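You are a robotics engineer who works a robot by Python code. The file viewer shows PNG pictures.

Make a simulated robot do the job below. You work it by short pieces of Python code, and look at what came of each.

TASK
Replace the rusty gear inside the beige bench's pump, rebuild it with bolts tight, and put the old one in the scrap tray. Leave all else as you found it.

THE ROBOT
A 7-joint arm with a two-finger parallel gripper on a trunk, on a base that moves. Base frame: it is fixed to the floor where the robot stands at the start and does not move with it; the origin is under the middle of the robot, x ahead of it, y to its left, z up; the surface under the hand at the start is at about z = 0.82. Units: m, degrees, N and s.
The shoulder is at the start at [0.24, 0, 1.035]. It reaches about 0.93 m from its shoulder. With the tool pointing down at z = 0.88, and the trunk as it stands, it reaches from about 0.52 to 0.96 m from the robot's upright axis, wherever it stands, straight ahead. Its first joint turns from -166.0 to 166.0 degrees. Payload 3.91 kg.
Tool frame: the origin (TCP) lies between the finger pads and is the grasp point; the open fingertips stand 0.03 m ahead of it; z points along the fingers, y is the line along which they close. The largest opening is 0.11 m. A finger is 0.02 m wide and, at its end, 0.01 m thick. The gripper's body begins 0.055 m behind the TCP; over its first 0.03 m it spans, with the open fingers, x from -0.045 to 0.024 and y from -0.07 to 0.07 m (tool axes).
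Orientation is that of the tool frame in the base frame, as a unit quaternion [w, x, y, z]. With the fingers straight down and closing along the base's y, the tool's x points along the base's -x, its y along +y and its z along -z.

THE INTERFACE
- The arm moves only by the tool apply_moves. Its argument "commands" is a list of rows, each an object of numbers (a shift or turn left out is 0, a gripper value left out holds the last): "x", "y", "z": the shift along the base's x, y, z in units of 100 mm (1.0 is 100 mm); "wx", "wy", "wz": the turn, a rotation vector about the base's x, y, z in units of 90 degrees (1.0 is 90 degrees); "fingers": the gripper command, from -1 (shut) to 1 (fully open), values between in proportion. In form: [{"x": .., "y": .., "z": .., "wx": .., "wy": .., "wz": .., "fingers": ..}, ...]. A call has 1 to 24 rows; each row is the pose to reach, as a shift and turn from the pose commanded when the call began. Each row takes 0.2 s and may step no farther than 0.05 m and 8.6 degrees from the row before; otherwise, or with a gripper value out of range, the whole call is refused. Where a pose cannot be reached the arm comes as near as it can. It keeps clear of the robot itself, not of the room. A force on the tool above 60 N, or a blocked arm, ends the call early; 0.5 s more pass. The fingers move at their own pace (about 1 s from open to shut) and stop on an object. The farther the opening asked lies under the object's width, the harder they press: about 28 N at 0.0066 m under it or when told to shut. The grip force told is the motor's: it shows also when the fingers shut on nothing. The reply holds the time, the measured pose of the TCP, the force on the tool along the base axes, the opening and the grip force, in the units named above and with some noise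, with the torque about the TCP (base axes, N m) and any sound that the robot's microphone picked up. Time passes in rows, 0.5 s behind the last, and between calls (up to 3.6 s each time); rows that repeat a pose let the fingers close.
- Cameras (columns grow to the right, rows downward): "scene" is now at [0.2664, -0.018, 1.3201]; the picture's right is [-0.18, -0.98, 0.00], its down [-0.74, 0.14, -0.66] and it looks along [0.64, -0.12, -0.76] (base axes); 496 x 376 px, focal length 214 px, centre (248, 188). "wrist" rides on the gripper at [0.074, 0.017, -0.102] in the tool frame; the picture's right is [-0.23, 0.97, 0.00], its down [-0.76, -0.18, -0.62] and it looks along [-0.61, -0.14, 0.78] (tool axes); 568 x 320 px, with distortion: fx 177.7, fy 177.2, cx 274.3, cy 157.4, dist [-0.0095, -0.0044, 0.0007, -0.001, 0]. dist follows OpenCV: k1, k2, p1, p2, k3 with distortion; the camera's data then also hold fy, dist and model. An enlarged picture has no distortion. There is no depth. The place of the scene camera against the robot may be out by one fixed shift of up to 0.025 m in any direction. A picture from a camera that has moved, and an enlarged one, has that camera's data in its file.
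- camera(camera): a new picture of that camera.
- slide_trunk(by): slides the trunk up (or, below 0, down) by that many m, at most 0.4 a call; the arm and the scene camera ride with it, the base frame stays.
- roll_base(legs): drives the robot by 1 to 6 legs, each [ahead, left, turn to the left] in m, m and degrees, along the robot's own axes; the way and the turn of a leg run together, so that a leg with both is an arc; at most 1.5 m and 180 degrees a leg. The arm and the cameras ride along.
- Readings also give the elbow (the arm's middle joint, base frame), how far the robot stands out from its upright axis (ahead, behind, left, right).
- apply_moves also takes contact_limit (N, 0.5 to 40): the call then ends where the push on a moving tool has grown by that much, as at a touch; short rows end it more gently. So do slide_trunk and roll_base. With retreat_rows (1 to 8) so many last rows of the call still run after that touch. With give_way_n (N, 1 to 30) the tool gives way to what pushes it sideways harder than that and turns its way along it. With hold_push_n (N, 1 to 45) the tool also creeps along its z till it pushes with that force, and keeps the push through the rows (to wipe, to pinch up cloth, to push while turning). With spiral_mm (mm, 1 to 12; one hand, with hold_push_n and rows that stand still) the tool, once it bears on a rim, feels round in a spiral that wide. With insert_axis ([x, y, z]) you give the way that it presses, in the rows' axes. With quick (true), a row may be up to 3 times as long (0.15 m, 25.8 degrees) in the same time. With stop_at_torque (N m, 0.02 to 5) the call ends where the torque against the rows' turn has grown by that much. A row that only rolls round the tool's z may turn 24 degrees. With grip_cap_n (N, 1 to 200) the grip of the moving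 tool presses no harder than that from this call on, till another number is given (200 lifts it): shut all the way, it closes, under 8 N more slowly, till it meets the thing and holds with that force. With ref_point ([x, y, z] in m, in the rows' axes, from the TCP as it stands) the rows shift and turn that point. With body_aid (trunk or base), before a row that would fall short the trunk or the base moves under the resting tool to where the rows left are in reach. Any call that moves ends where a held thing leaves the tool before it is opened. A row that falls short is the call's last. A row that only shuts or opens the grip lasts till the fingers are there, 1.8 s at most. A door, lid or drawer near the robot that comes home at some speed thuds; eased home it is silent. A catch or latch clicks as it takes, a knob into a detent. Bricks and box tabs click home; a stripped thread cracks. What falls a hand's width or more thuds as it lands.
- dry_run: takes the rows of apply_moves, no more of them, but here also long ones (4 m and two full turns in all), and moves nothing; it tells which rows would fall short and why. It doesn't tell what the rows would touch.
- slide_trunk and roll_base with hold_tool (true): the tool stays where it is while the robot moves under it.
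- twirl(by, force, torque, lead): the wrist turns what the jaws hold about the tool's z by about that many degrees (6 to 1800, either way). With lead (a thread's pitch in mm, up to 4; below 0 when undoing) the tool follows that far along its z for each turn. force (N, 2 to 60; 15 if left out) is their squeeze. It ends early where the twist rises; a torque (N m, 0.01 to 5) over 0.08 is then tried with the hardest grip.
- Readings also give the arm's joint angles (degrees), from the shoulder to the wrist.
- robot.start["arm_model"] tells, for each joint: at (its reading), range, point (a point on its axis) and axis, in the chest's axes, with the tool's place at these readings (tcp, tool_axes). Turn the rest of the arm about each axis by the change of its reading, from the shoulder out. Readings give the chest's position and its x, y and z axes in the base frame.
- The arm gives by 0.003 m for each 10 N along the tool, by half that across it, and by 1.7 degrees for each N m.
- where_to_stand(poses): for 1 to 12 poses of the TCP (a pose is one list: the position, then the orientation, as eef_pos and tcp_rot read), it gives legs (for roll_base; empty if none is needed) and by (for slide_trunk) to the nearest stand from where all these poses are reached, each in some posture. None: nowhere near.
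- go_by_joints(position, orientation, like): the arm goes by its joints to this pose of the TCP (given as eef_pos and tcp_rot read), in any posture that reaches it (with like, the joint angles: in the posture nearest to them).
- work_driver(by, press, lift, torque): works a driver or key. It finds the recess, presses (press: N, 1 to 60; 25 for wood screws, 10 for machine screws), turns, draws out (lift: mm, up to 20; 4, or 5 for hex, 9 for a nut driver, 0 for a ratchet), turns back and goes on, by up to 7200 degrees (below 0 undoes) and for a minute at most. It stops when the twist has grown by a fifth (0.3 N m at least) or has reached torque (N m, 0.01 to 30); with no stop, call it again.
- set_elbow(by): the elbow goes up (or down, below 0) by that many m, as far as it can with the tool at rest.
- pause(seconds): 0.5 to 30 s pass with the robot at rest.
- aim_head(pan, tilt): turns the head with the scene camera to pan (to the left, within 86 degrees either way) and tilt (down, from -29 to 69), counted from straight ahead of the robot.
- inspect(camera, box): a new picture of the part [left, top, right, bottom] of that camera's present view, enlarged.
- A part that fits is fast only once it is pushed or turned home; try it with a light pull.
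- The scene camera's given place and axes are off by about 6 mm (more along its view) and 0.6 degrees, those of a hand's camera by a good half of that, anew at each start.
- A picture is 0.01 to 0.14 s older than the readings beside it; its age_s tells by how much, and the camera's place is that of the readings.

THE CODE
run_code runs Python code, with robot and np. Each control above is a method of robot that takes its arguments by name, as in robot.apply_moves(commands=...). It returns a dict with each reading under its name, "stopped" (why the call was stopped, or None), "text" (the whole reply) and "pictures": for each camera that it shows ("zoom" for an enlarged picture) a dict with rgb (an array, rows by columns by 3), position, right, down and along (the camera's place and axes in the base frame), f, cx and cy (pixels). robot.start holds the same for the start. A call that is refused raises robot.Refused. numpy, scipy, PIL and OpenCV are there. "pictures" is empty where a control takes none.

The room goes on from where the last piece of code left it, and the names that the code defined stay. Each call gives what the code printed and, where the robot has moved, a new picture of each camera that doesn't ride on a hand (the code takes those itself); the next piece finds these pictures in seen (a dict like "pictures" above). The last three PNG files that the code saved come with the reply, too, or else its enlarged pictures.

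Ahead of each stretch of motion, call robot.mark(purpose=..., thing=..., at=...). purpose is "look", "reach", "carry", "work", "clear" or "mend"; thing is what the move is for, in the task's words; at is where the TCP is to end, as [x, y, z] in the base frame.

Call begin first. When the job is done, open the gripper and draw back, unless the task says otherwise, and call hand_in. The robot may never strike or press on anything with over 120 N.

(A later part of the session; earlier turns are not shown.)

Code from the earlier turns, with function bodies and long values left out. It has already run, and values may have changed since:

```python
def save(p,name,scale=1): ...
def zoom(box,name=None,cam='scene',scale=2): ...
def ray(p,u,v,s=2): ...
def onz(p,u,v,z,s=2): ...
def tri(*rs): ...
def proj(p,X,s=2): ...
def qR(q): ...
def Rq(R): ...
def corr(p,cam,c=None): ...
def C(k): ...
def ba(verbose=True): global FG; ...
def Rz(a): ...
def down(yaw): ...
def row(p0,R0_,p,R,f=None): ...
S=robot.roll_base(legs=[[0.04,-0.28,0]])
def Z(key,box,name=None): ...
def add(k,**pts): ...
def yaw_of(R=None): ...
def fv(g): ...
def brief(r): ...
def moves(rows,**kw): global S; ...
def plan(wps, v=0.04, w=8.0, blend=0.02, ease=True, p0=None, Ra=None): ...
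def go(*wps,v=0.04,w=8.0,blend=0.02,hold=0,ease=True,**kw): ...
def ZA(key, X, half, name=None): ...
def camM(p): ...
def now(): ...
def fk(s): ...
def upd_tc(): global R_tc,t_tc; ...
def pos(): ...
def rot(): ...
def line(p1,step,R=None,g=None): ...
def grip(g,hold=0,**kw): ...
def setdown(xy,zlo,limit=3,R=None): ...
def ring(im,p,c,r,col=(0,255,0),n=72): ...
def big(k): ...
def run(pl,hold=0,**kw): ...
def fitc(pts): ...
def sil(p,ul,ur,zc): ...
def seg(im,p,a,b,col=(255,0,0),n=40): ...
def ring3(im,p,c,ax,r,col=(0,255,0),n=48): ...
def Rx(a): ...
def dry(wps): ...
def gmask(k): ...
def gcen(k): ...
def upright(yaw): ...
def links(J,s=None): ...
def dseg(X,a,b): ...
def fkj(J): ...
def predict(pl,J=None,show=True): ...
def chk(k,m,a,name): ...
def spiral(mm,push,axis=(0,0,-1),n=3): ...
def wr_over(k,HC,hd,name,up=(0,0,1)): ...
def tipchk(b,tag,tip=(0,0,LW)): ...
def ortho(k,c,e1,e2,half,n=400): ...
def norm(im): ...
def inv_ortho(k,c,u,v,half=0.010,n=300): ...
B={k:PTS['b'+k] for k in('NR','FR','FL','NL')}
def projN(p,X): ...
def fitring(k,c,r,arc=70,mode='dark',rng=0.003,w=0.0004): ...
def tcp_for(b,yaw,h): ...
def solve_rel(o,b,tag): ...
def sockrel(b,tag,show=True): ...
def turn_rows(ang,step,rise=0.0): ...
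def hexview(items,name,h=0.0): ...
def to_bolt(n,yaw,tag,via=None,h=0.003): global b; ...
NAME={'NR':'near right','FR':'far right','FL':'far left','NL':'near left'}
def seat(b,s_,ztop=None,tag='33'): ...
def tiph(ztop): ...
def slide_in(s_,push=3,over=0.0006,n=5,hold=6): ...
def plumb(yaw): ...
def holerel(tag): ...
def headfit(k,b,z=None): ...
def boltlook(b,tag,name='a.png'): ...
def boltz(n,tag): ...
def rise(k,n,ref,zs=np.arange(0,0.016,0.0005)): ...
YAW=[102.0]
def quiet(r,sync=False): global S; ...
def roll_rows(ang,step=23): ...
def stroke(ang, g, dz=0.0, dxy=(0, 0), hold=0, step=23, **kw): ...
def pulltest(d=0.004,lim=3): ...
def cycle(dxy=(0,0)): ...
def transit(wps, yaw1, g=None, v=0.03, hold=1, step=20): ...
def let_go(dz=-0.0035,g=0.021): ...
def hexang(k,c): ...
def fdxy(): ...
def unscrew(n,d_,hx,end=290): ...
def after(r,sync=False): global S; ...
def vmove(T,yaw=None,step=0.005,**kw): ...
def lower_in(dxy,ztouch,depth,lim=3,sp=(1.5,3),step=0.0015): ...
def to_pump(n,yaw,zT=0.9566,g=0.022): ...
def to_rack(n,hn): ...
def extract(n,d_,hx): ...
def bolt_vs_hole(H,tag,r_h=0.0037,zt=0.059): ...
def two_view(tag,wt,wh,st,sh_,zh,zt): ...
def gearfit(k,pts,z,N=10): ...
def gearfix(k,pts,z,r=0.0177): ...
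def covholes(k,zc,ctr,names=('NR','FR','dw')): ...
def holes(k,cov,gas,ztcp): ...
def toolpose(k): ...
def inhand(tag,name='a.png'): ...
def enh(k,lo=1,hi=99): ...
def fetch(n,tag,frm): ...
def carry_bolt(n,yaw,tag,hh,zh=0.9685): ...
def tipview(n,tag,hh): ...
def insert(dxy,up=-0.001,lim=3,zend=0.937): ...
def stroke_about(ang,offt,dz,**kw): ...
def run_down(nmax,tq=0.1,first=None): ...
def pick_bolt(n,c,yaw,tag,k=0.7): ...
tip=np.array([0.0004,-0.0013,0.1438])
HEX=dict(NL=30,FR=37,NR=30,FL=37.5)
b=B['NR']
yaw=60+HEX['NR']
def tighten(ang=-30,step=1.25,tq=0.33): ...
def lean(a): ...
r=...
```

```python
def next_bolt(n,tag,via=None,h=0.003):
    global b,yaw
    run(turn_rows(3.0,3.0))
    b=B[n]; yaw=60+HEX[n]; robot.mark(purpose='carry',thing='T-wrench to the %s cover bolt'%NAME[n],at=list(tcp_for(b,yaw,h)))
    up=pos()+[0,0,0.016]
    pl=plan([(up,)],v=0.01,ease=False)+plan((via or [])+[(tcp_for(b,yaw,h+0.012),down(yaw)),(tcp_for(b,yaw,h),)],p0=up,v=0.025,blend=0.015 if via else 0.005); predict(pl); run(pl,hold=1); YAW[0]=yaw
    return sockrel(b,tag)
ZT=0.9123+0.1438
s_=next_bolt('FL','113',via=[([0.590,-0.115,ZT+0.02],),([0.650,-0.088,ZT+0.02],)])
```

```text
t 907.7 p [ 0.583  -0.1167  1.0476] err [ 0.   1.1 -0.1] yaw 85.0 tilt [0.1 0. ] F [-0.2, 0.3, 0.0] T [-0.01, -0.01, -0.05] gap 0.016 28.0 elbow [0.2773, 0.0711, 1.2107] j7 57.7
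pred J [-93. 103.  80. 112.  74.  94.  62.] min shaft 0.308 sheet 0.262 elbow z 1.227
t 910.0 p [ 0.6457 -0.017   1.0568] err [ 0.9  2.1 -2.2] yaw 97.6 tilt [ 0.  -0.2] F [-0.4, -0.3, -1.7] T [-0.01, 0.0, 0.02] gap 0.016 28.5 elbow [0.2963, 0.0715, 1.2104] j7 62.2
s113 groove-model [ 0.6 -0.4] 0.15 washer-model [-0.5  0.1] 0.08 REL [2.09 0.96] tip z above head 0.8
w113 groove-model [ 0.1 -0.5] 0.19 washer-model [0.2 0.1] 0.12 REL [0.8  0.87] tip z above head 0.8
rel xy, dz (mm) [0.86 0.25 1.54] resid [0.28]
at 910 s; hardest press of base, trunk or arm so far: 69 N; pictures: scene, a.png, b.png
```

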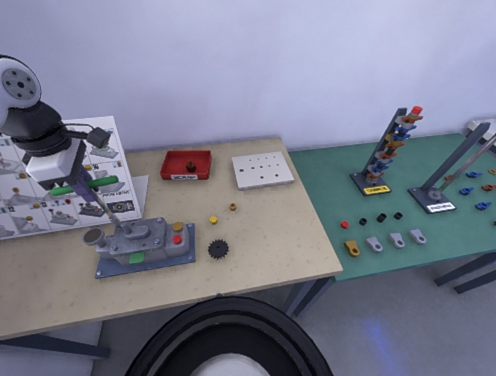

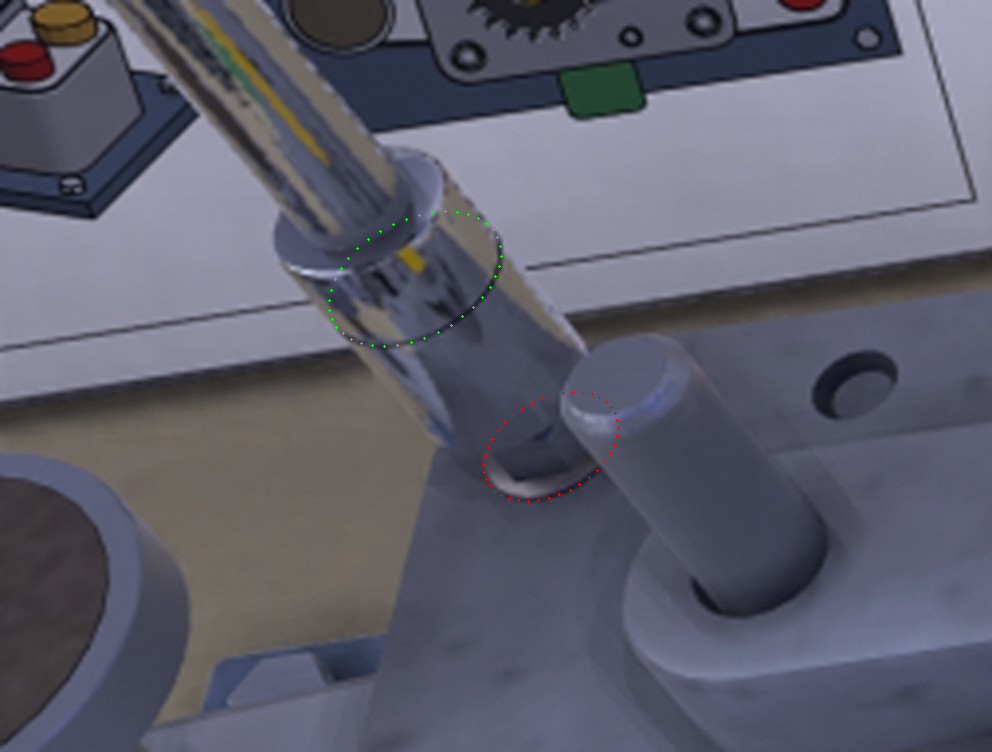

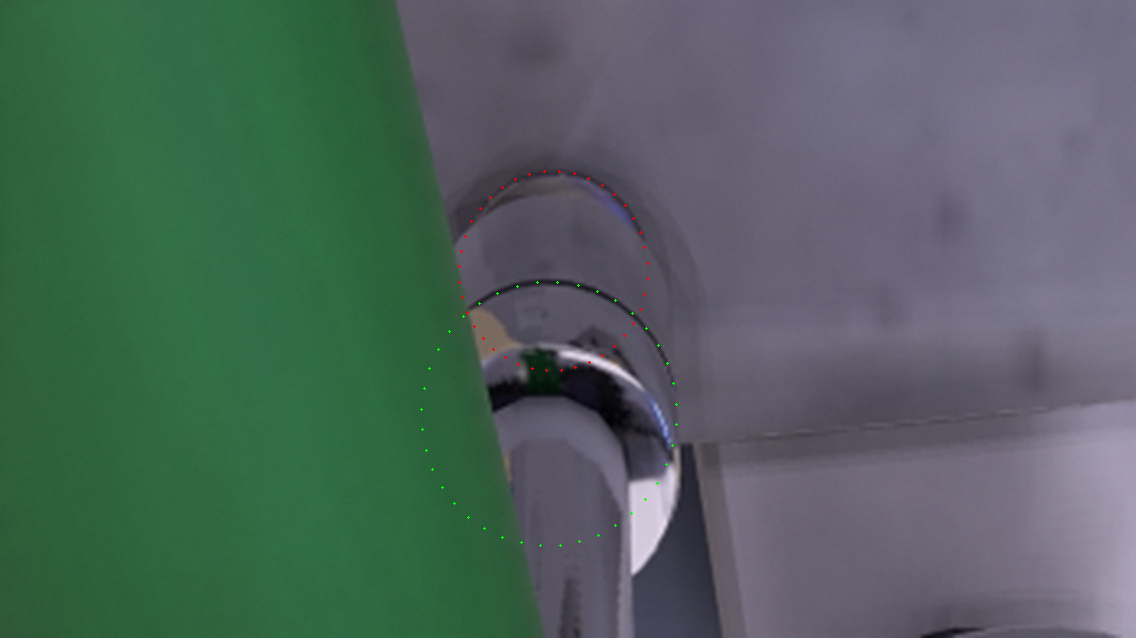

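```python
def seat_tight(n,s_):
    robot.mark(purpose='work',thing='%s cover bolt: tighten with the T-wrench'%NAME[n],at=list(tcp_for(b,yaw,-0.0075)))
    e=now()[0]-pos(); h=seat(b,np.array(s_[:2])-0.2*e[:2])
    if h>-0.004:
        spiral(1.5,4); h=tiph(b[2])
    if h>-0.005: print('not seated'); return False
    r=tighten(-30,1.25,0.33); return bool(r['stopped'])
ok=seat_tight('FL',s_)
```

```text
t 912.6 p [ 0.6427 -0.0187  1.0545] err [-1.4  0.3  0. ] yaw 97.5 tilt [0.  0.1] F [0.0, 0.5, 0.9] T [-0.04, -0.01, 0.01] gap 0.016 27.4 elbow [0.2962, 0.0748, 1.2096] j7 62.0
   > stopped in row 10: the force on the tool changed by as much as was asked; the commanded pose now lies on the r
tip above head -1.5
t 920.4 p [ 0.6422 -0.0174  1.0506] err [0. 0. 0.] yaw 98.6 tilt [ 0.4 -0.4] F [0.2, -0.5, -4.7] T [0.04, 0.04, -0.05] gap 0.0159 27.9 elbow [0.2949, 0.0753, 1.2053] j7 61.0
   > mean force: [-0.05, -0.15, 2.03]
   > the tool went since the first touch: [-0.0009, 0.0006, -0.0059]
   > stopped in row 3: it sank and bears again, or is held from two sides; the commanded pose is now the measured o
tip above head -5.4
t 925.9 p [ 0.6436 -0.0192  1.0509] err [-0.2 -0.1  0.4] yaw 78.8 tilt [ 0.  -0.1] F [-1.2, -0.7, -1.1] T [-0.02, -0.01, 0.11] gap 0.016 27.7 elbow [0.2994, 0.0793, 1.1944] j7 80.1
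   > stopped in row 17: the torque grew by the amount asked; the commanded pose is now the measured one
turned -19.8 Tz 0.11 stopped in row 17: the torque grew by the amount asked; the commanded pose is now the measured one
at 926 s; hardest press of base, trunk or arm so far: 69 N; pictures: scene
```

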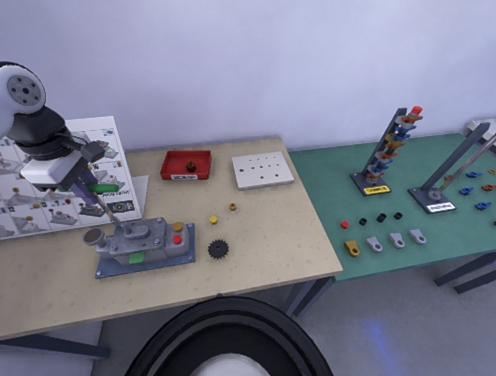

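```python
def confirm(target=0.33):
    for i in range(4):
        t=S['ft_torque'][2]; a=float(np.clip((0.38-t)/0.22,0.6,1.6))
        r=lean(-a)
        if r['ft_torque'][2]>=target: break
    return r['ft_torque'][2]
TQ={'NR':0.36}; TQ['FL']=confirm()
```

```text
t 926.9 p [ 0.6429 -0.0189  1.0505] err [-0.9  0.3 -0.1] yaw 77.9 tilt [ 0.2 -0.1] F [-0.6, -1.1, -0.7] T [-0.02, -0.05, 0.3] gap 0.016 27.9 elbow [0.2988, 0.0777, 1.1944] j7 80.9
   > mean force: [-0.55, -0.43, -0.21]
cmd 77.59 meas 77.88 (moved -0.94) Tz 0.3
t 927.8 p [ 0.6432 -0.0176  1.0508] err [-0.6  1.6  0.3] yaw 77.3 tilt [ 0.3 -0.2] F [-1.2, -1.0, -0.2] T [-0.01, -0.01, 0.25] gap 0.016 28.1 elbow [0.2988, 0.0777, 1.1944] j7 81.5
   > mean force: [-1.41, -0.14, 0.11]
cmd 76.99 meas 77.30 (moved -0.59) Tz 0.25
t 928.9 p [ 0.6429 -0.0198  1.0521] err [-0.9 -0.6  1.6] yaw 76.7 tilt [ 0.1 -0.1] F [-0.9, 0.4, 0.4] T [0.04, -0.03, 0.24] gap 0.016 28.1 elbow [0.3018, 0.0776, 1.1921] j7 82.0
   > mean force: [-2.4, -0.13, 0.18]
cmd 76.39 meas 76.69 (moved -0.61) Tz 0.24
t 929.8 p [ 0.6431 -0.0189  1.0504] err [-0.7  0.4 -0.1] yaw 76.1 tilt [ 0.3 -0.1] F [-1.5, -0.8, 0.4] T [0.0, -0.01, 0.28] gap 0.016 28.7 elbow [0.2985, 0.0778, 1.194] j7 82.7
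   > mean force: [-0.99, -0.17, -0.32]
cmd 75.75 meas 76.06 (moved -0.63) Tz 0.28
at 930 s; hardest press of base, trunk or arm so far: 69 N; pictures: scene
```

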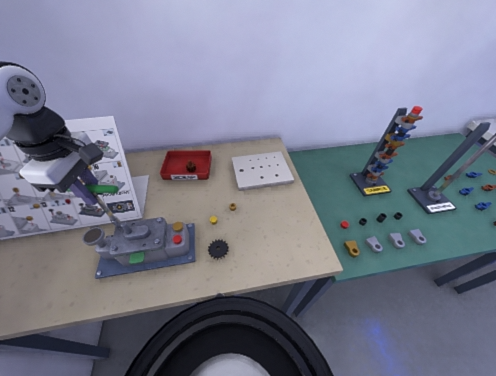

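```python
r=run(turn_rows(-8,1.0),hold=2,stop_at_torque=0.2); YAW[0]=yaw_of(rot()); print(YAW, r['ft_torque'], r['stopped'])
```

```text
t 933.3 p [ 0.6419 -0.0195  1.0507] err [-2.   0.1  0.2] yaw 68.6 tilt [-0.  -0.2] F [-1.1, 0.6, -0.3] T [-0.02, 0.03, 0.11] gap 0.016 27.8 elbow [0.3027, 0.0821, 1.1886] j7 89.9
   > stopped in row 9: the torque grew by the amount asked; the commanded pose is now the measured one
[np.float64(68.5518635825251)] [-0.02, 0.03, 0.11] stopped in row 9: the torque grew by the amount asked; the commanded pose is now the measured one
at 933 s; hardest press of base, trunk or arm so far: 69 N; pictures: scene
```

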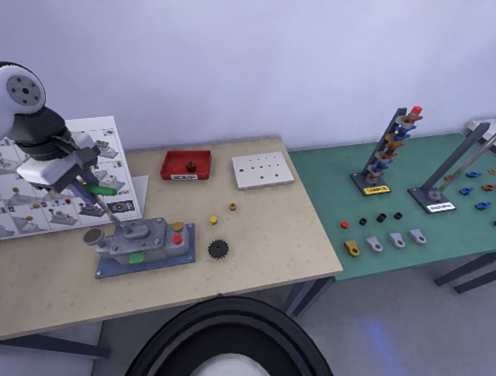

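```python
r=lean(-1.3)
```

```text
t 934.4 p [ 0.6434 -0.0192  1.0496] err [-0.6  0.5 -1. ] yaw 67.9 tilt [ 0.2 -0.2] F [-1.3, -0.8, -2.4] T [-0.02, -0.06, 0.32] gap 0.016 28.0 elbow [0.2994, 0.0788, 1.1874] j7 90.6
   > mean force: [-1.07, -0.74, -2.15]
cmd 67.25 meas 67.94 (moved -0.62) Tz 0.32
at 934 s; hardest press of base, trunk or arm so far: 69 N; pictures: scene
```

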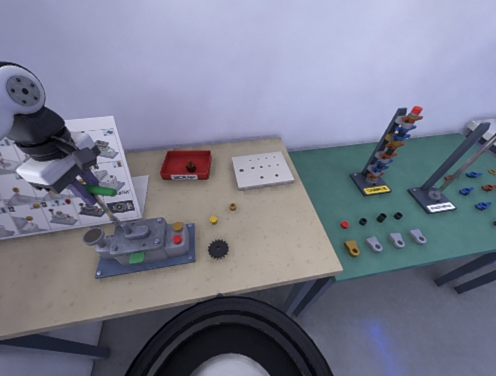

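```python
TQ['FL']=0.32
s_=next_bolt('NL','114',h=0.004)
```

```text
t 935.0 p [ 0.6427 -0.0188  1.0504] err [-1.2  0.8 -0.2] yaw 70.3 tilt [ 0.1 -0.2] F [0.3, 0.5, -1.5] T [0.03, 0.04, 0.02] gap 0.016 27.9 elbow [0.2996, 0.0816, 1.1886] j7 88.3
pred J [-102.  101.   75.  121.   73.   96.   69.] min shaft 0.305 sheet 0.262 elbow z 1.207
t 936.7 p [ 0.5821 -0.02    1.06  ] err [-0.8 -0.8 -0.1] yaw 89.9 tilt [-0.  -0.3] F [0.3, -0.3, -1.2] T [0.01, 0.0, 0.02] gap 0.016 28.1 elbow [0.2336, 0.0757, 1.202] j7 69.4
s114 groove-model [ 1.5 -0.4] 0.16 washer-model [-0.  -0.3] 0.18 REL [ 0.72 -1.7 ] tip z above head 3.9
w114 groove-model [ 1.6 -0.1] 0.17 washer-model [-0.  -0.2] 0.08 REL [ 0.78 -1.64] tip z above head 3.9
rel xy, dz (mm) [ 0.8  -1.61 -0.13] resid [0.02]
at 937 s; hardest press of base, trunk or arm so far: 69 N; pictures: scene, a.png, b.png
```

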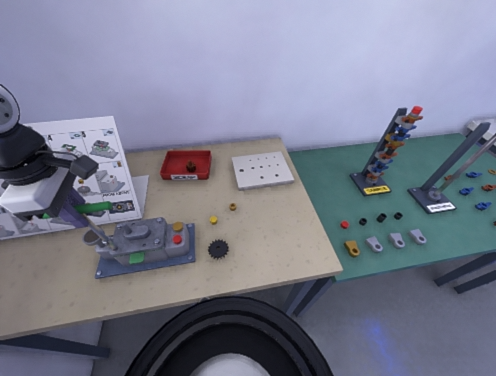

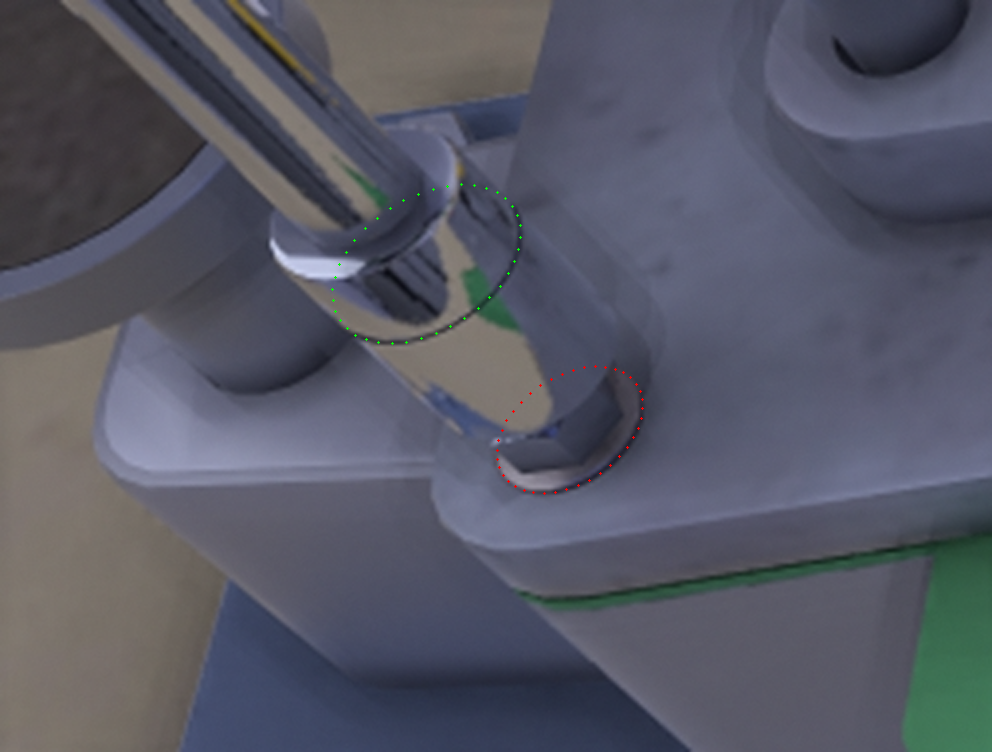

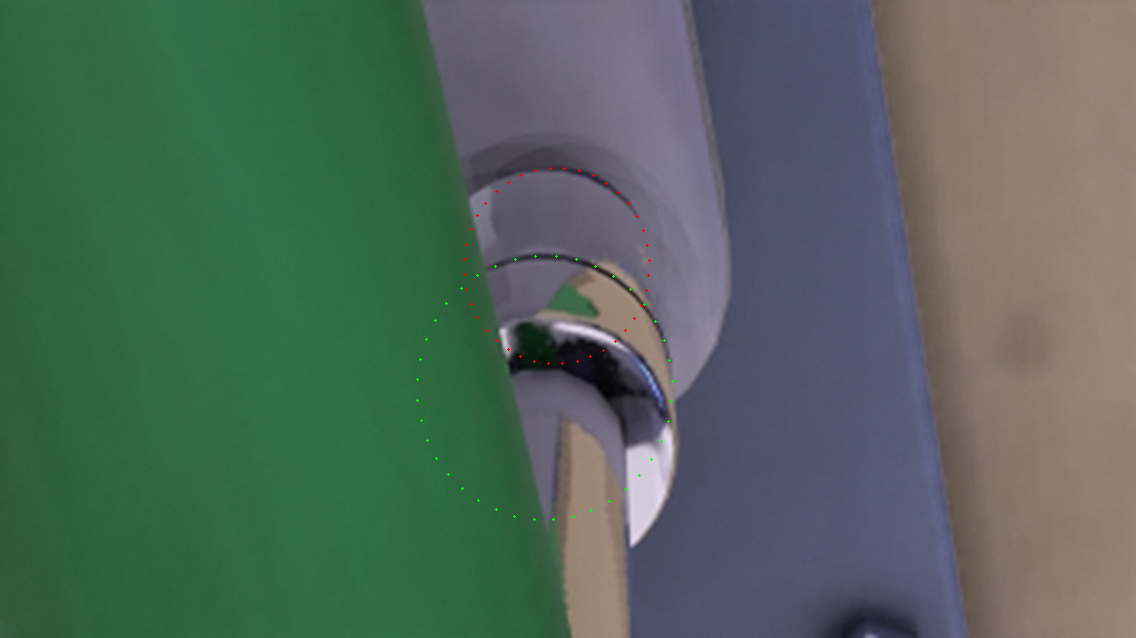

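```python
tip[:2]+=rot().inv().apply([0.00155,-0.00025,0])[:2]; print(tip)
def seat_tight(n,s_,tq=0.42):
    robot.mark(purpose='work',thing='%s cover bolt: tighten with the T-wrench'%NAME[n],at=list(tcp_for(b,yaw,-0.0075)))
    e=now()[0]-pos(); h=seat(b,np.array(s_[:2])-0.3*e[:2])
    if h>-0.004:
        spiral(1.5,5); h=tiph(b[2])
    if h>-0.005: print('not seated'); return False
    r=tighten(-33,1.4,tq); return bool(r['stopped'])
ok=seat_tight('NL',s_)
if ok: r=lean(-float(np.clip((0.38-S['ft_torque'][2])/0.19,0.6,2.0)))
```

```text
[0.002  0.0008 0.1438]
t 939.3 p [ 0.5817 -0.0174  1.0544] err [-0.2  0.5 -0. ] yaw 89.9 tilt [ 0.1 -0.3] F [0.8, 0.5, 0.6] T [0.01, -0.01, 0.03] gap 0.016 28.3 elbow [0.2374, 0.0748, 1.1988] j7 69.8
   > stopped in row 10: the force on the tool changed by as much as was asked; the commanded pose now lies on the r
tip above head -1.7
t 944.6 p [ 0.5804 -0.0192  1.048 ] err [0. 0. 0.] yaw 89.9 tilt [ 0.  -0.3] F [-1.0, 0.2, -0.2] T [-0.02, 0.0, 0.01] gap 0.0159 28.3 elbow [0.2341, 0.074, 1.194] j7 69.5
   > mean force: [-0.07, 0.1, 2.33]
   > the tool went since the first touch: [0.0004, -0.0008, -0.0073]
   > stopped in row 3: it sank and bears again, or is held from two sides; the commanded pose is now the measured o
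tip above head -8.1
t 951.0 p [ 0.5813 -0.0185  1.0475] err [ 0.1  1.9 -0.5] yaw 66.4 tilt [ 0.1 -0. ] F [-1.1, 0.0, 0.0] T [0.02, 0.0, 0.16] gap 0.016 28.0 elbow [0.233, 0.0754, 1.1971] j7 92.8
   > stopped in row 18: the torque grew by the amount asked; the commanded pose is now the measured one
turned -23.5 Tz 0.16 stopped in row 18: the torque grew by the amount asked; the commanded pose is now the measured one
t 952.1 p [ 0.5815 -0.0191  1.0477] err [ 0.3  1.4 -0.4] yaw 65.7 tilt [ 0.1 -0.2] F [-1.4, -1.7, -2.7] T [-0.04, -0.1, 0.37] gap 0.016 27.5 elbow [0.2346, 0.0734, 1.1975] j7 93.6
   > mean force: [-1.57, -0.56, -1.85]
cmd 65.24 meas 65.66 (moved -0.76) Tz 0.37
at 952 s; hardest press of base, trunk or arm so far: 69 N; pictures: scene
```

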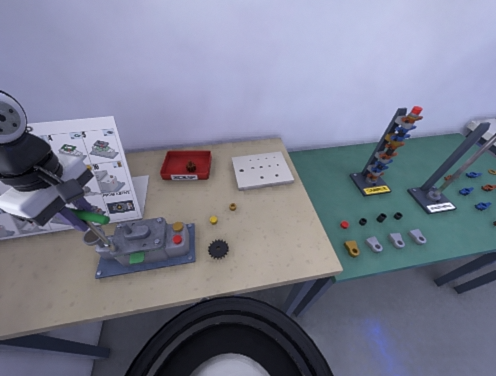

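```python
TQ['NL']=0.37
s_=next_bolt('FR','115',via=[([0.580,-0.028,ZT+0.02],),([0.580,-0.088,ZT+0.021],)],h=0.003)
```

```text
t 952.7 p [ 0.5811 -0.0184  1.0496] err [-0.1  2.   1.5] yaw 68.1 tilt [ 0.  -0.1] F [-1.1, -0.1, -1.2] T [0.05, -0.02, 0.0] gap 0.016 27.4 elbow [0.2395, 0.0743, 1.1981] j7 91.3
pred J [-88. 110.  80. 121.  68.  88.  48.] min shaft 0.307 sheet 0.275 elbow z 1.215
t 955.2 p [ 0.6438 -0.1174  1.0579] err [ 0.9 -0.1 -1.2] yaw 97.0 tilt [ 0.3 -0.1] F [0.2, 1.0, -2.4] T [0.03, -0.03, 0.01] gap 0.016 28.3 elbow [0.326, 0.0598, 1.2395] j7 48.3
s115 groove-model [1.4 1.7] 0.11 washer-model [-0.2 -0.1] 0.09 REL [3.29 1.5 ] tip z above head 1.8
w115 groove-model [0.3 0.3] 0.16 washer-model [-0.5 -1.4] 0.13 REL [2.48 1.38] tip z above head 1.8
rel xy, dz (mm) [2.46 1.07 1.11] resid [0.03]
at 955 s; hardest press of base, trunk or arm so far: 69 N; pictures: scene, a.png, b.png
```

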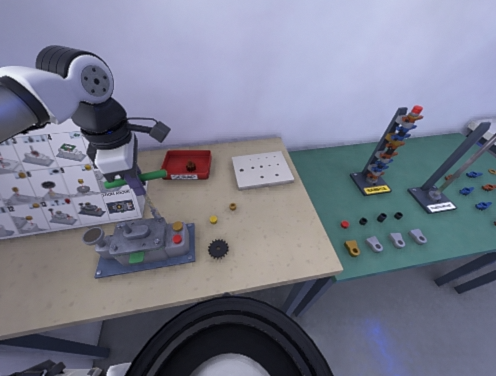

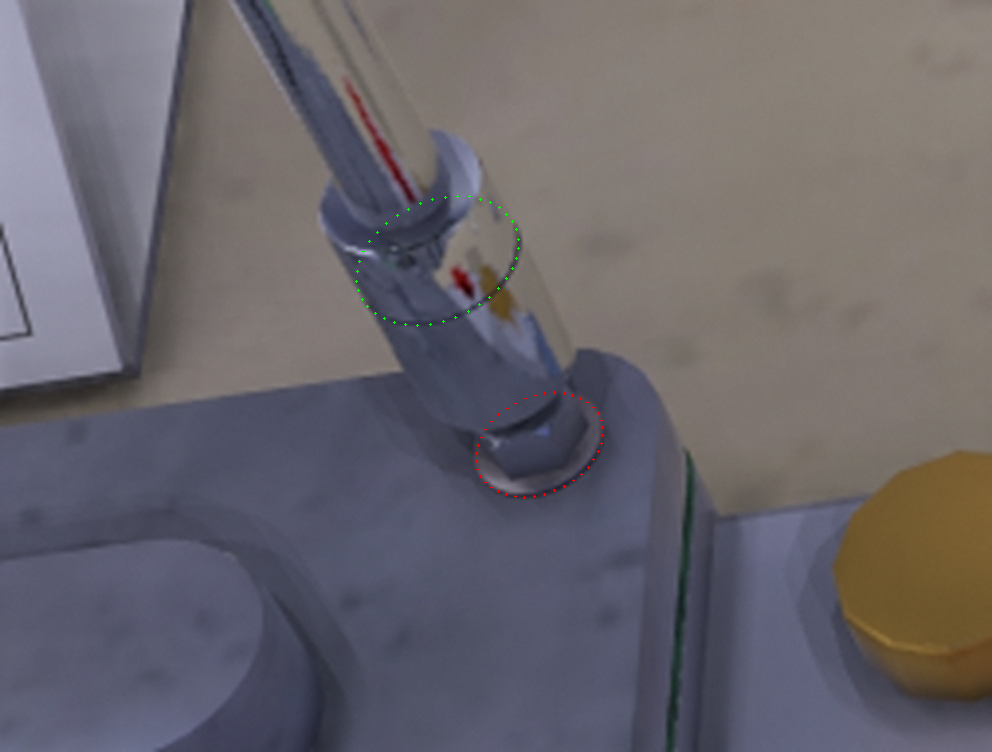

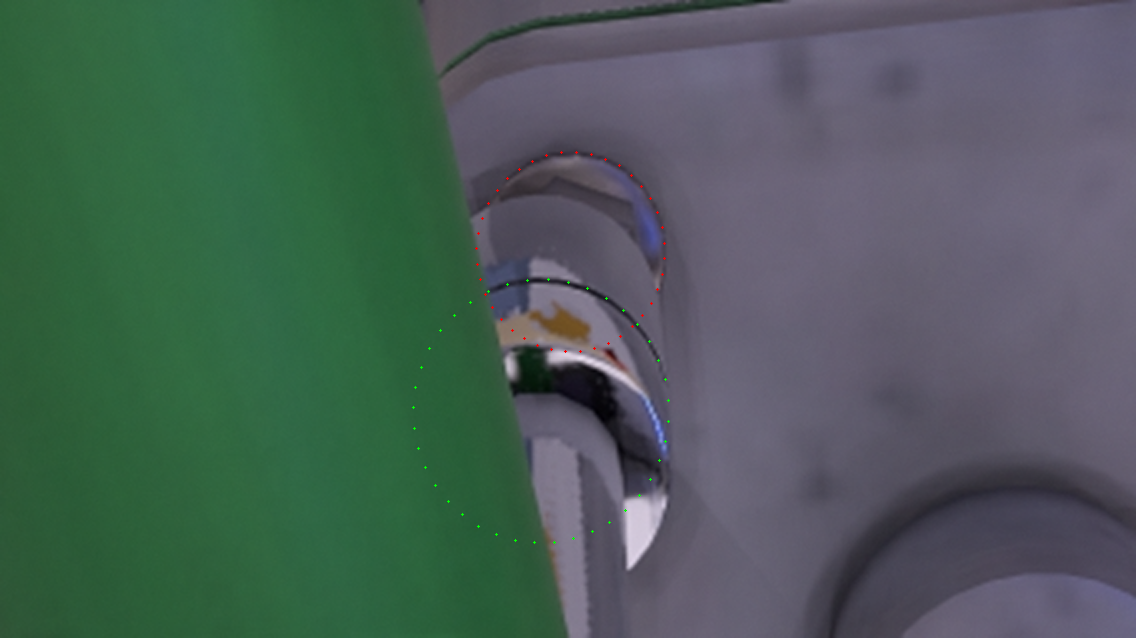

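```python
ok=seat_tight('FR',s_)
if ok: r=lean(-float(np.clip((0.38-S['ft_torque'][2])/0.19,0.6,2.0)))
```

```text
t 957.4 p [ 0.6429 -0.1184  1.0554] err [ 2.2 -0.1 -0. ] yaw 97.0 tilt [0.4 0.1] F [0.2, -0.5, -0.3] T [0.01, -0.01, 0.02] gap 0.016 29.0 elbow [0.3287, 0.0608, 1.2369] j7 47.9
   > stopped in row 9: the force on the tool changed by as much as was asked; the commanded pose now lies on the ro
tip above head -0.8
t 972.1 p [ 0.6435 -0.1186  1.0478] err [0. 0. 0.] yaw 97.2 tilt [-0.1 -0.2] F [-0.1, 0.2, -1.0] T [0.06, -0.01, -0.03] gap 0.0159 27.9 elbow [0.3339, 0.0649, 1.2333] j7 47.5
   > mean force: [0.08, -0.08, 2.99]
   > the tool went since the first touch: [0.0015, 0.0001, -0.0073]
   > stopped in row 3: it sank and bears again, or is held from two sides; the commanded pose is now the measured o
tip above head -8.4
t 980.3 p [ 0.644  -0.1194  1.0472] err [-0.3  0.4 -0.6] yaw 65.0 tilt [-0.1 -0. ] F [-0.5, 1.0, -0.9] T [0.0, -0.03, 0.12] gap 0.016 28.2 elbow [0.3404, 0.0698, 1.2077] j7 77.7
   > stopped in row 24: the torque grew by the amount asked; the commanded pose is now the measured one
turned -32.1 Tz 0.12 stopped in row 24: the torque grew by the amount asked; the commanded pose is now the measured one
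t 981.4 p [ 0.643  -0.118   1.0483] err [-1.3  1.8  0.5] yaw 64.2 tilt [ 0.1 -0.2] F [-1.5, 0.5, 0.5] T [-0.05, -0.1, 0.27] gap 0.016 27.9 elbow [0.3379, 0.0723, 1.2045] j7 78.6
   > mean force: [-1.19, 0.84, -0.23]
cmd 63.69 meas 64.25 (moved -0.78) Tz 0.27
at 981 s; hardest press of base, trunk or arm so far: 69 N; pictures: scene
```

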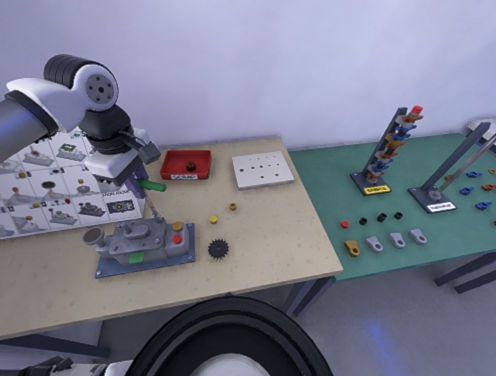

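```python
r=lean(-0.8)
```

```text
t 982.3 p [ 0.643  -0.1182  1.0489] err [-1.3  1.7  1.1] yaw 63.8 tilt [-0.2 -0.2] F [-2.2, 2.5, -0.2] T [-0.01, -0.09, 0.43] gap 0.016 27.8 elbow [0.3392, 0.0684, 1.2046] j7 79.2
   > mean force: [-2.15, 2.37, -0.18]
cmd 62.89 meas 63.77 (moved -0.48) Tz 0.43
at 982 s; hardest press of base, trunk or arm so far: 69 N; pictures: scene
```

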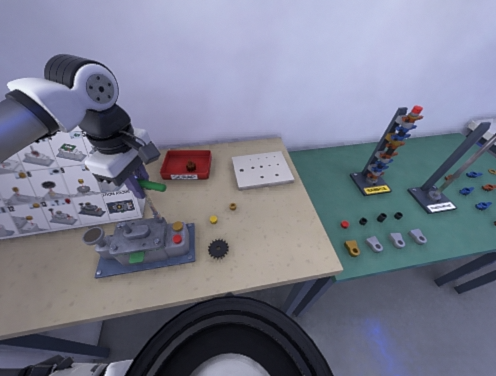

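```python
TQ['FR']=0.43; HEX['NR']=29.5
s_=next_bolt('NR','116',h=0.003)
```

```text
t 983.0 p [ 0.6427 -0.1203  1.048 ] err [-1.5 -0.5  0.2] yaw 65.8 tilt [-0.2  0.1] F [0.0, -0.3, -1.5] T [0.0, -0.03, 0.0] gap 0.016 27.9 elbow [0.3388, 0.0711, 1.2095] j7 76.9
pred J [-97. 105.  74. 131.  68.  92.  53.] min shaft 0.300 sheet 0.273 elbow z 1.225
t 984.7 p [ 0.5809 -0.1164  1.0588] err [-0.6  1.  -0.3] yaw 89.3 tilt [0.  0.1] F [0.0, -0.5, -1.0] T [0.0, 0.01, 0.02] gap 0.016 28.1 elbow [0.2724, 0.0701, 1.2256] j7 54.4
s116 groove-model [1.3 2. ] 0.13 washer-model [-0.5 -0. ] 0.13 REL [1.23 3.37] tip z above head 2.7
w116 groove-model [0.3 1.8] 0.16 washer-model [-0.3 -0.2] 0.13 REL [0.06 3.4 ] tip z above head 2.7
rel xy, dz (mm) [-0.06  2.71  2.06] resid [0.14]
at 985 s; hardest press of base, trunk or arm so far: 69 N; pictures: scene, a.png, b.png
```

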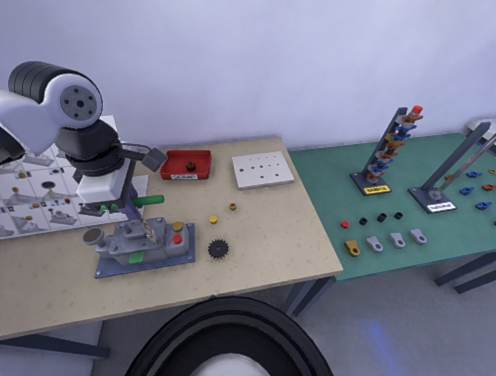

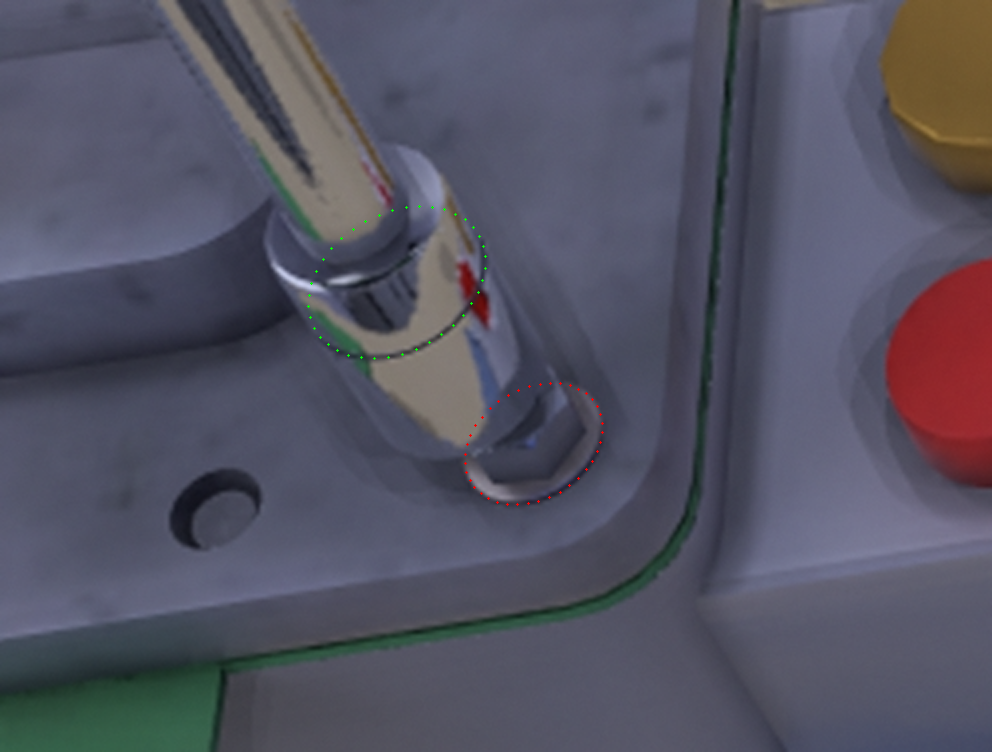

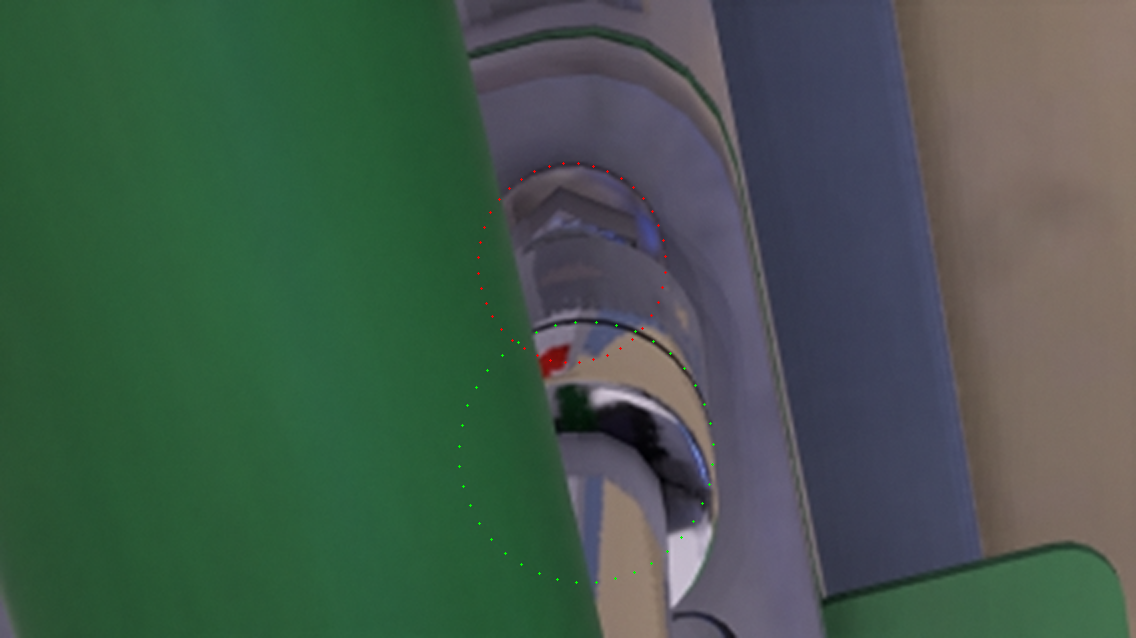

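```python
tip[:2]+=rot().inv().apply([0.0003,0.0018,0])[:2]; print(tip)
ok=seat_tight('NR',np.array([0.0001,0.0029,0]))
if ok: r=lean(-float(np.clip((0.40-S['ft_torque'][2])/0.18,0.6,2.0)))
```

```text
[0.0002 0.0006 0.1438]
t 987.1 p [ 0.5797 -0.119   1.0543] err [-1.5  0.9  0. ] yaw 89.4 tilt [0.1 0.1] F [-0.5, 0.5, 0.0] T [0.03, 0.02, -0.02] gap 0.016 28.2 elbow [0.2756, 0.0673, 1.2249] j7 53.8
   > stopped in row 10: the force on the tool changed by as much as was asked; the commanded pose now lies on the r
tip above head -1.8
t 1004.1 p [ 0.5794 -0.1186  1.0546] err [0. 0. 0.] yaw 90.1 tilt [-0.  -0.4] F [0.4, -0.9, 3.9] T [-0.1, -0.02, 0.03] gap 0.0159 27.9 elbow [0.2751, 0.0734, 1.2168] j7 53.0
   > mean force: [-0.18, 0.03, 3.24]
   > the tool went since the first touch: [-0.0003, 0.0011, -0.0004]
tip above head -1.5
not seated
at 1004 s; hardest press of base, trunk or arm so far: 69 N; pictures: scene
```

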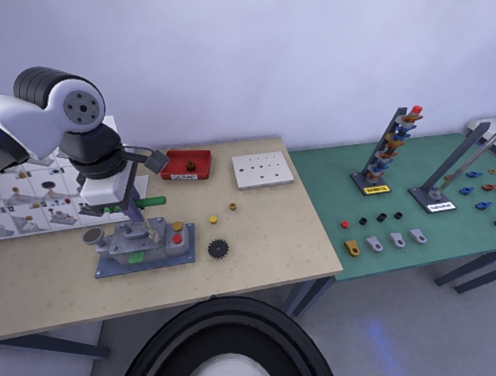

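```python
s_=sockrel(b,'117')
for k in ('s112','s116','w116'):
    print(k, [hexang(k,np.array([0.5802,-0.1193,z])) for z in (0.9123,0.9065)])
ZA('s117b',b+[0,0,0.0],8,'c.png')
```

```text
s117 groove-model [ 1.9 -0.6] 0.17 washer-model [-0.4  0.2] 0.13 REL [ 0.52 -1.22] tip z above head -1.5
w117 groove-model [ 0.9 -0.5] 0.15 washer-model [-1.2 -0.9] 0.02 REL [ 0.28 -0.05] tip z above head -1.5
rel xy, dz (mm) [ 0.34 -0.69  0.15] resid [0.84]
s112 [0.0, 28.0]
s116 [26.0, 33.0]
w116 [28.0, 36.0]
at 1004 s; hardest press of base, trunk or arm so far: 69 N; pictures: a.png, b.png, c.png
```

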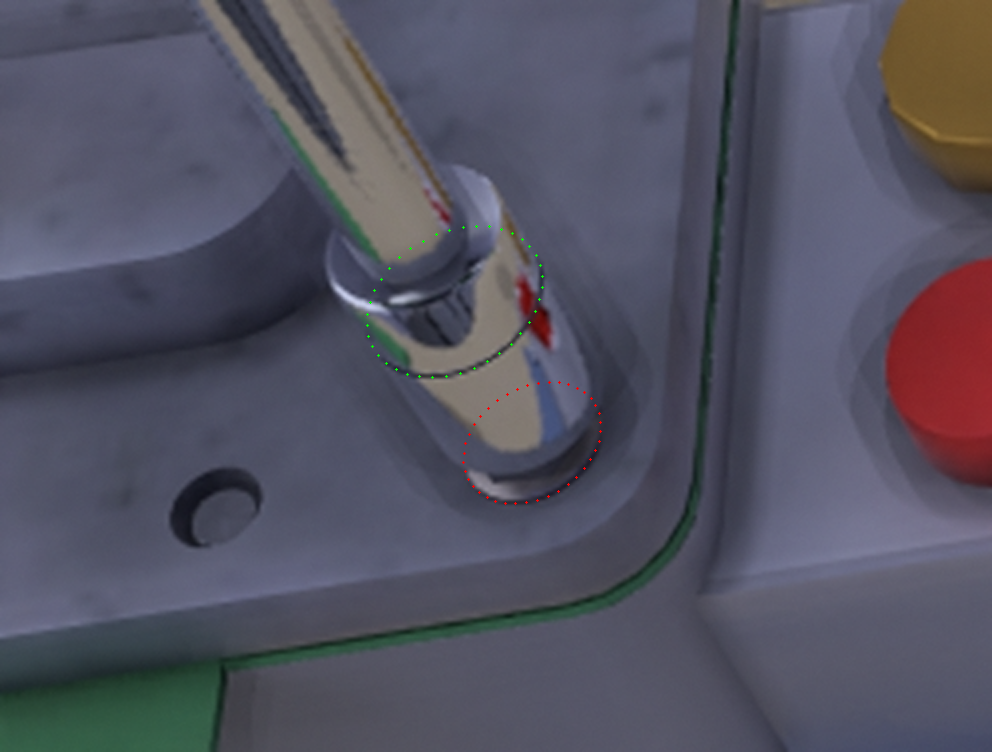

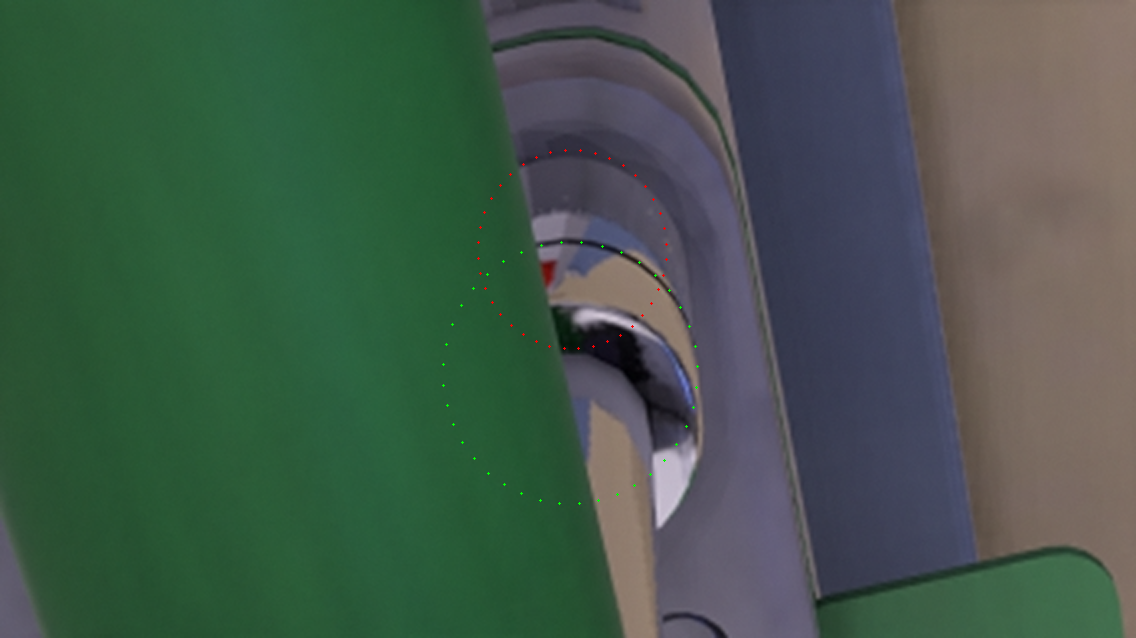

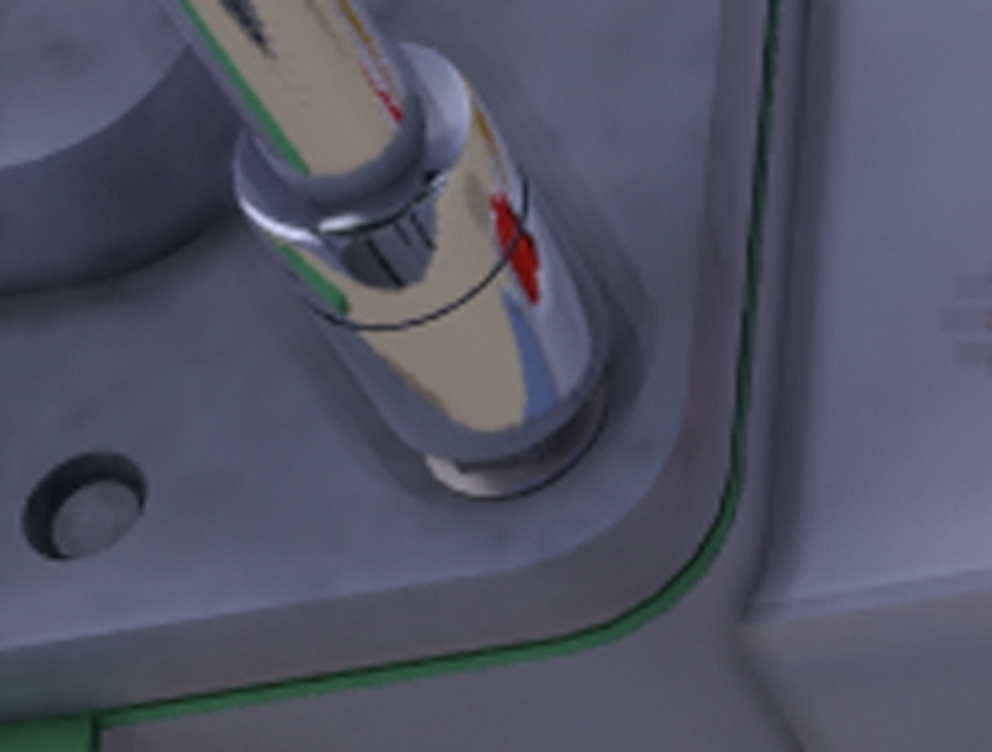

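```python
tip[:2]+=rot().inv().apply([0.0009,-0.0005,0])[:2]
M=pos()+rot().apply(tip)+[0.0003,0.0011,0.0003]; R1=down(88.0); p0=M-R1.apply(tip)
r=run([(p0,R1,None)]+[(p0+[0,0,-0.001*i],R1,None) for i in range(1,12)],contact_limit=8); YAW[0]=88
h=tiph(b[2])
if h<-0.005:
    r=tighten(-33,1.4,0.42)
    if r['stopped']: r=lean(-float(np.clip((0.40-S['ft_torque'][2])/0.18,0.6,2.0)))
else: s_=sockrel(b,'118')
```

```text
t 1005.6 p [ 0.5791 -0.1179  1.0543] err [-0.6  0.6  0. ] yaw 87.4 tilt [0.1 0.2] F [0.3, -0.4, 0.4] T [-0.04, -0.1, 0.03] gap 0.0159 27.6 elbow [0.2745, 0.072, 1.2174] j7 55.4
   > stopped in row 5: the force on the tool changed by as much as was asked; the commanded pose now lies on the ro
tip above head -1.8
s118 groove-model [ 1.2 -1.1] 0.15 washer-model [-0.4  0.2] 0.08 REL [ 0.63 -0.06] tip z above head -1.8
w118 groove-model [-0.1 -0.7] 0.15 washer-model [-1.1  0.4] 0.04 REL [0.09 0.09] tip z above head -1.8
rel xy, dz (mm) [ 0.03 -0.3   0.96] resid [0.16]
at 1006 s; hardest press of base, trunk or arm so far: 69 N; pictures: scene, a.png, b.png
```

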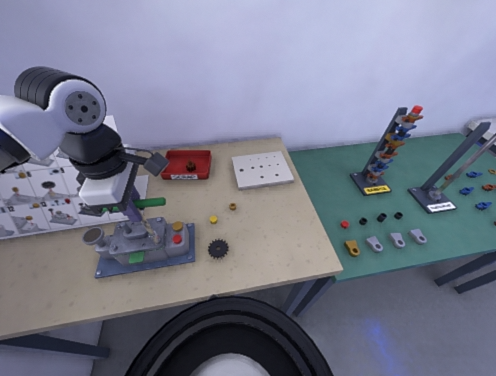

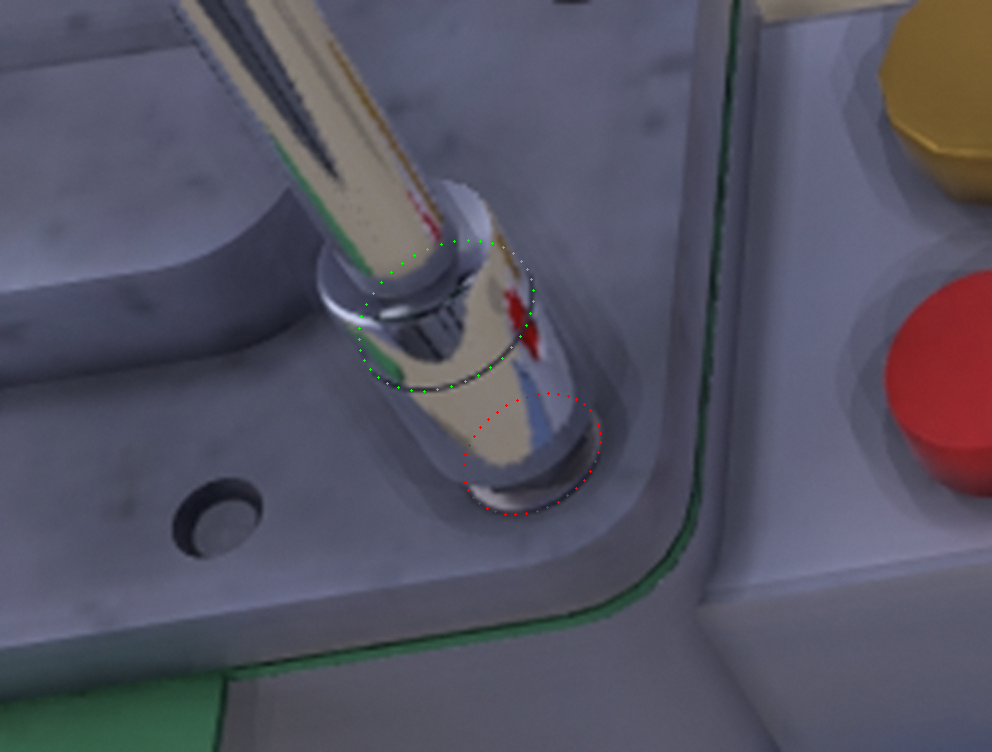

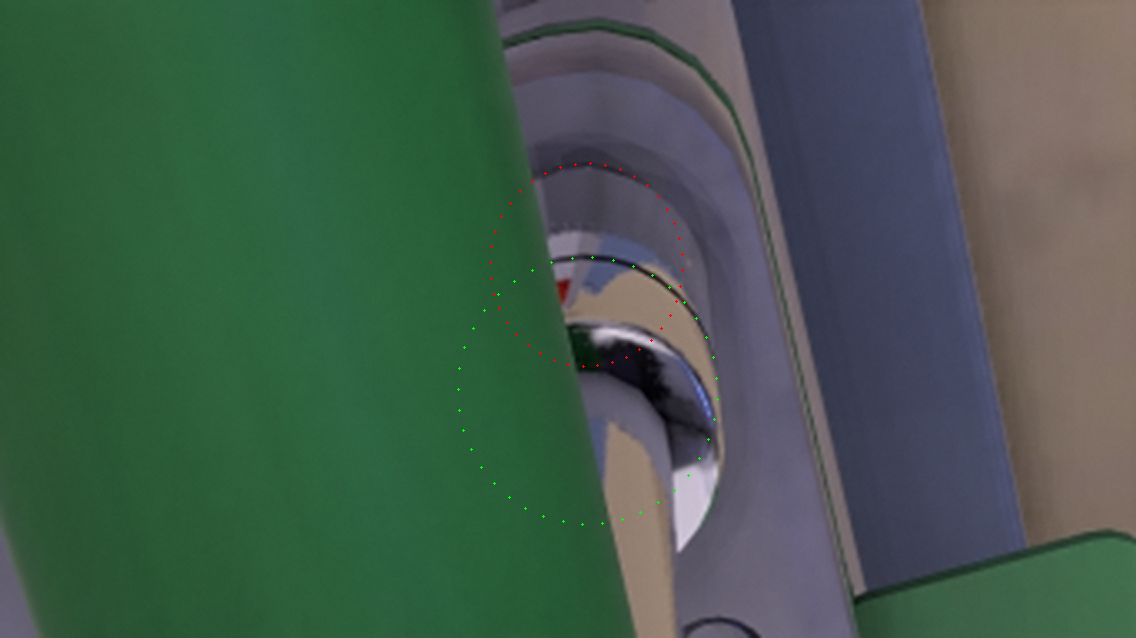

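```python
r=run(turn_rows(-8,0.6),hold_push_n=6,stop_at_torque=0.25); YAW[0]=yaw_of(rot()); h=tiph(b[2])
```

```text
t 1008.7 p [ 0.579  -0.1167  1.054 ] err [0. 0. 0.] yaw 79.4 tilt [0.  0.2] F [0.4, 0.5, 5.7] T [0.01, -0.15, 0.03] gap 0.016 28.2 elbow [0.2755, 0.0739, 1.2091] j7 62.8
tip above head -2.1
at 1009 s; hardest press of base, trunk or arm so far: 69 N; pictures: scene
```

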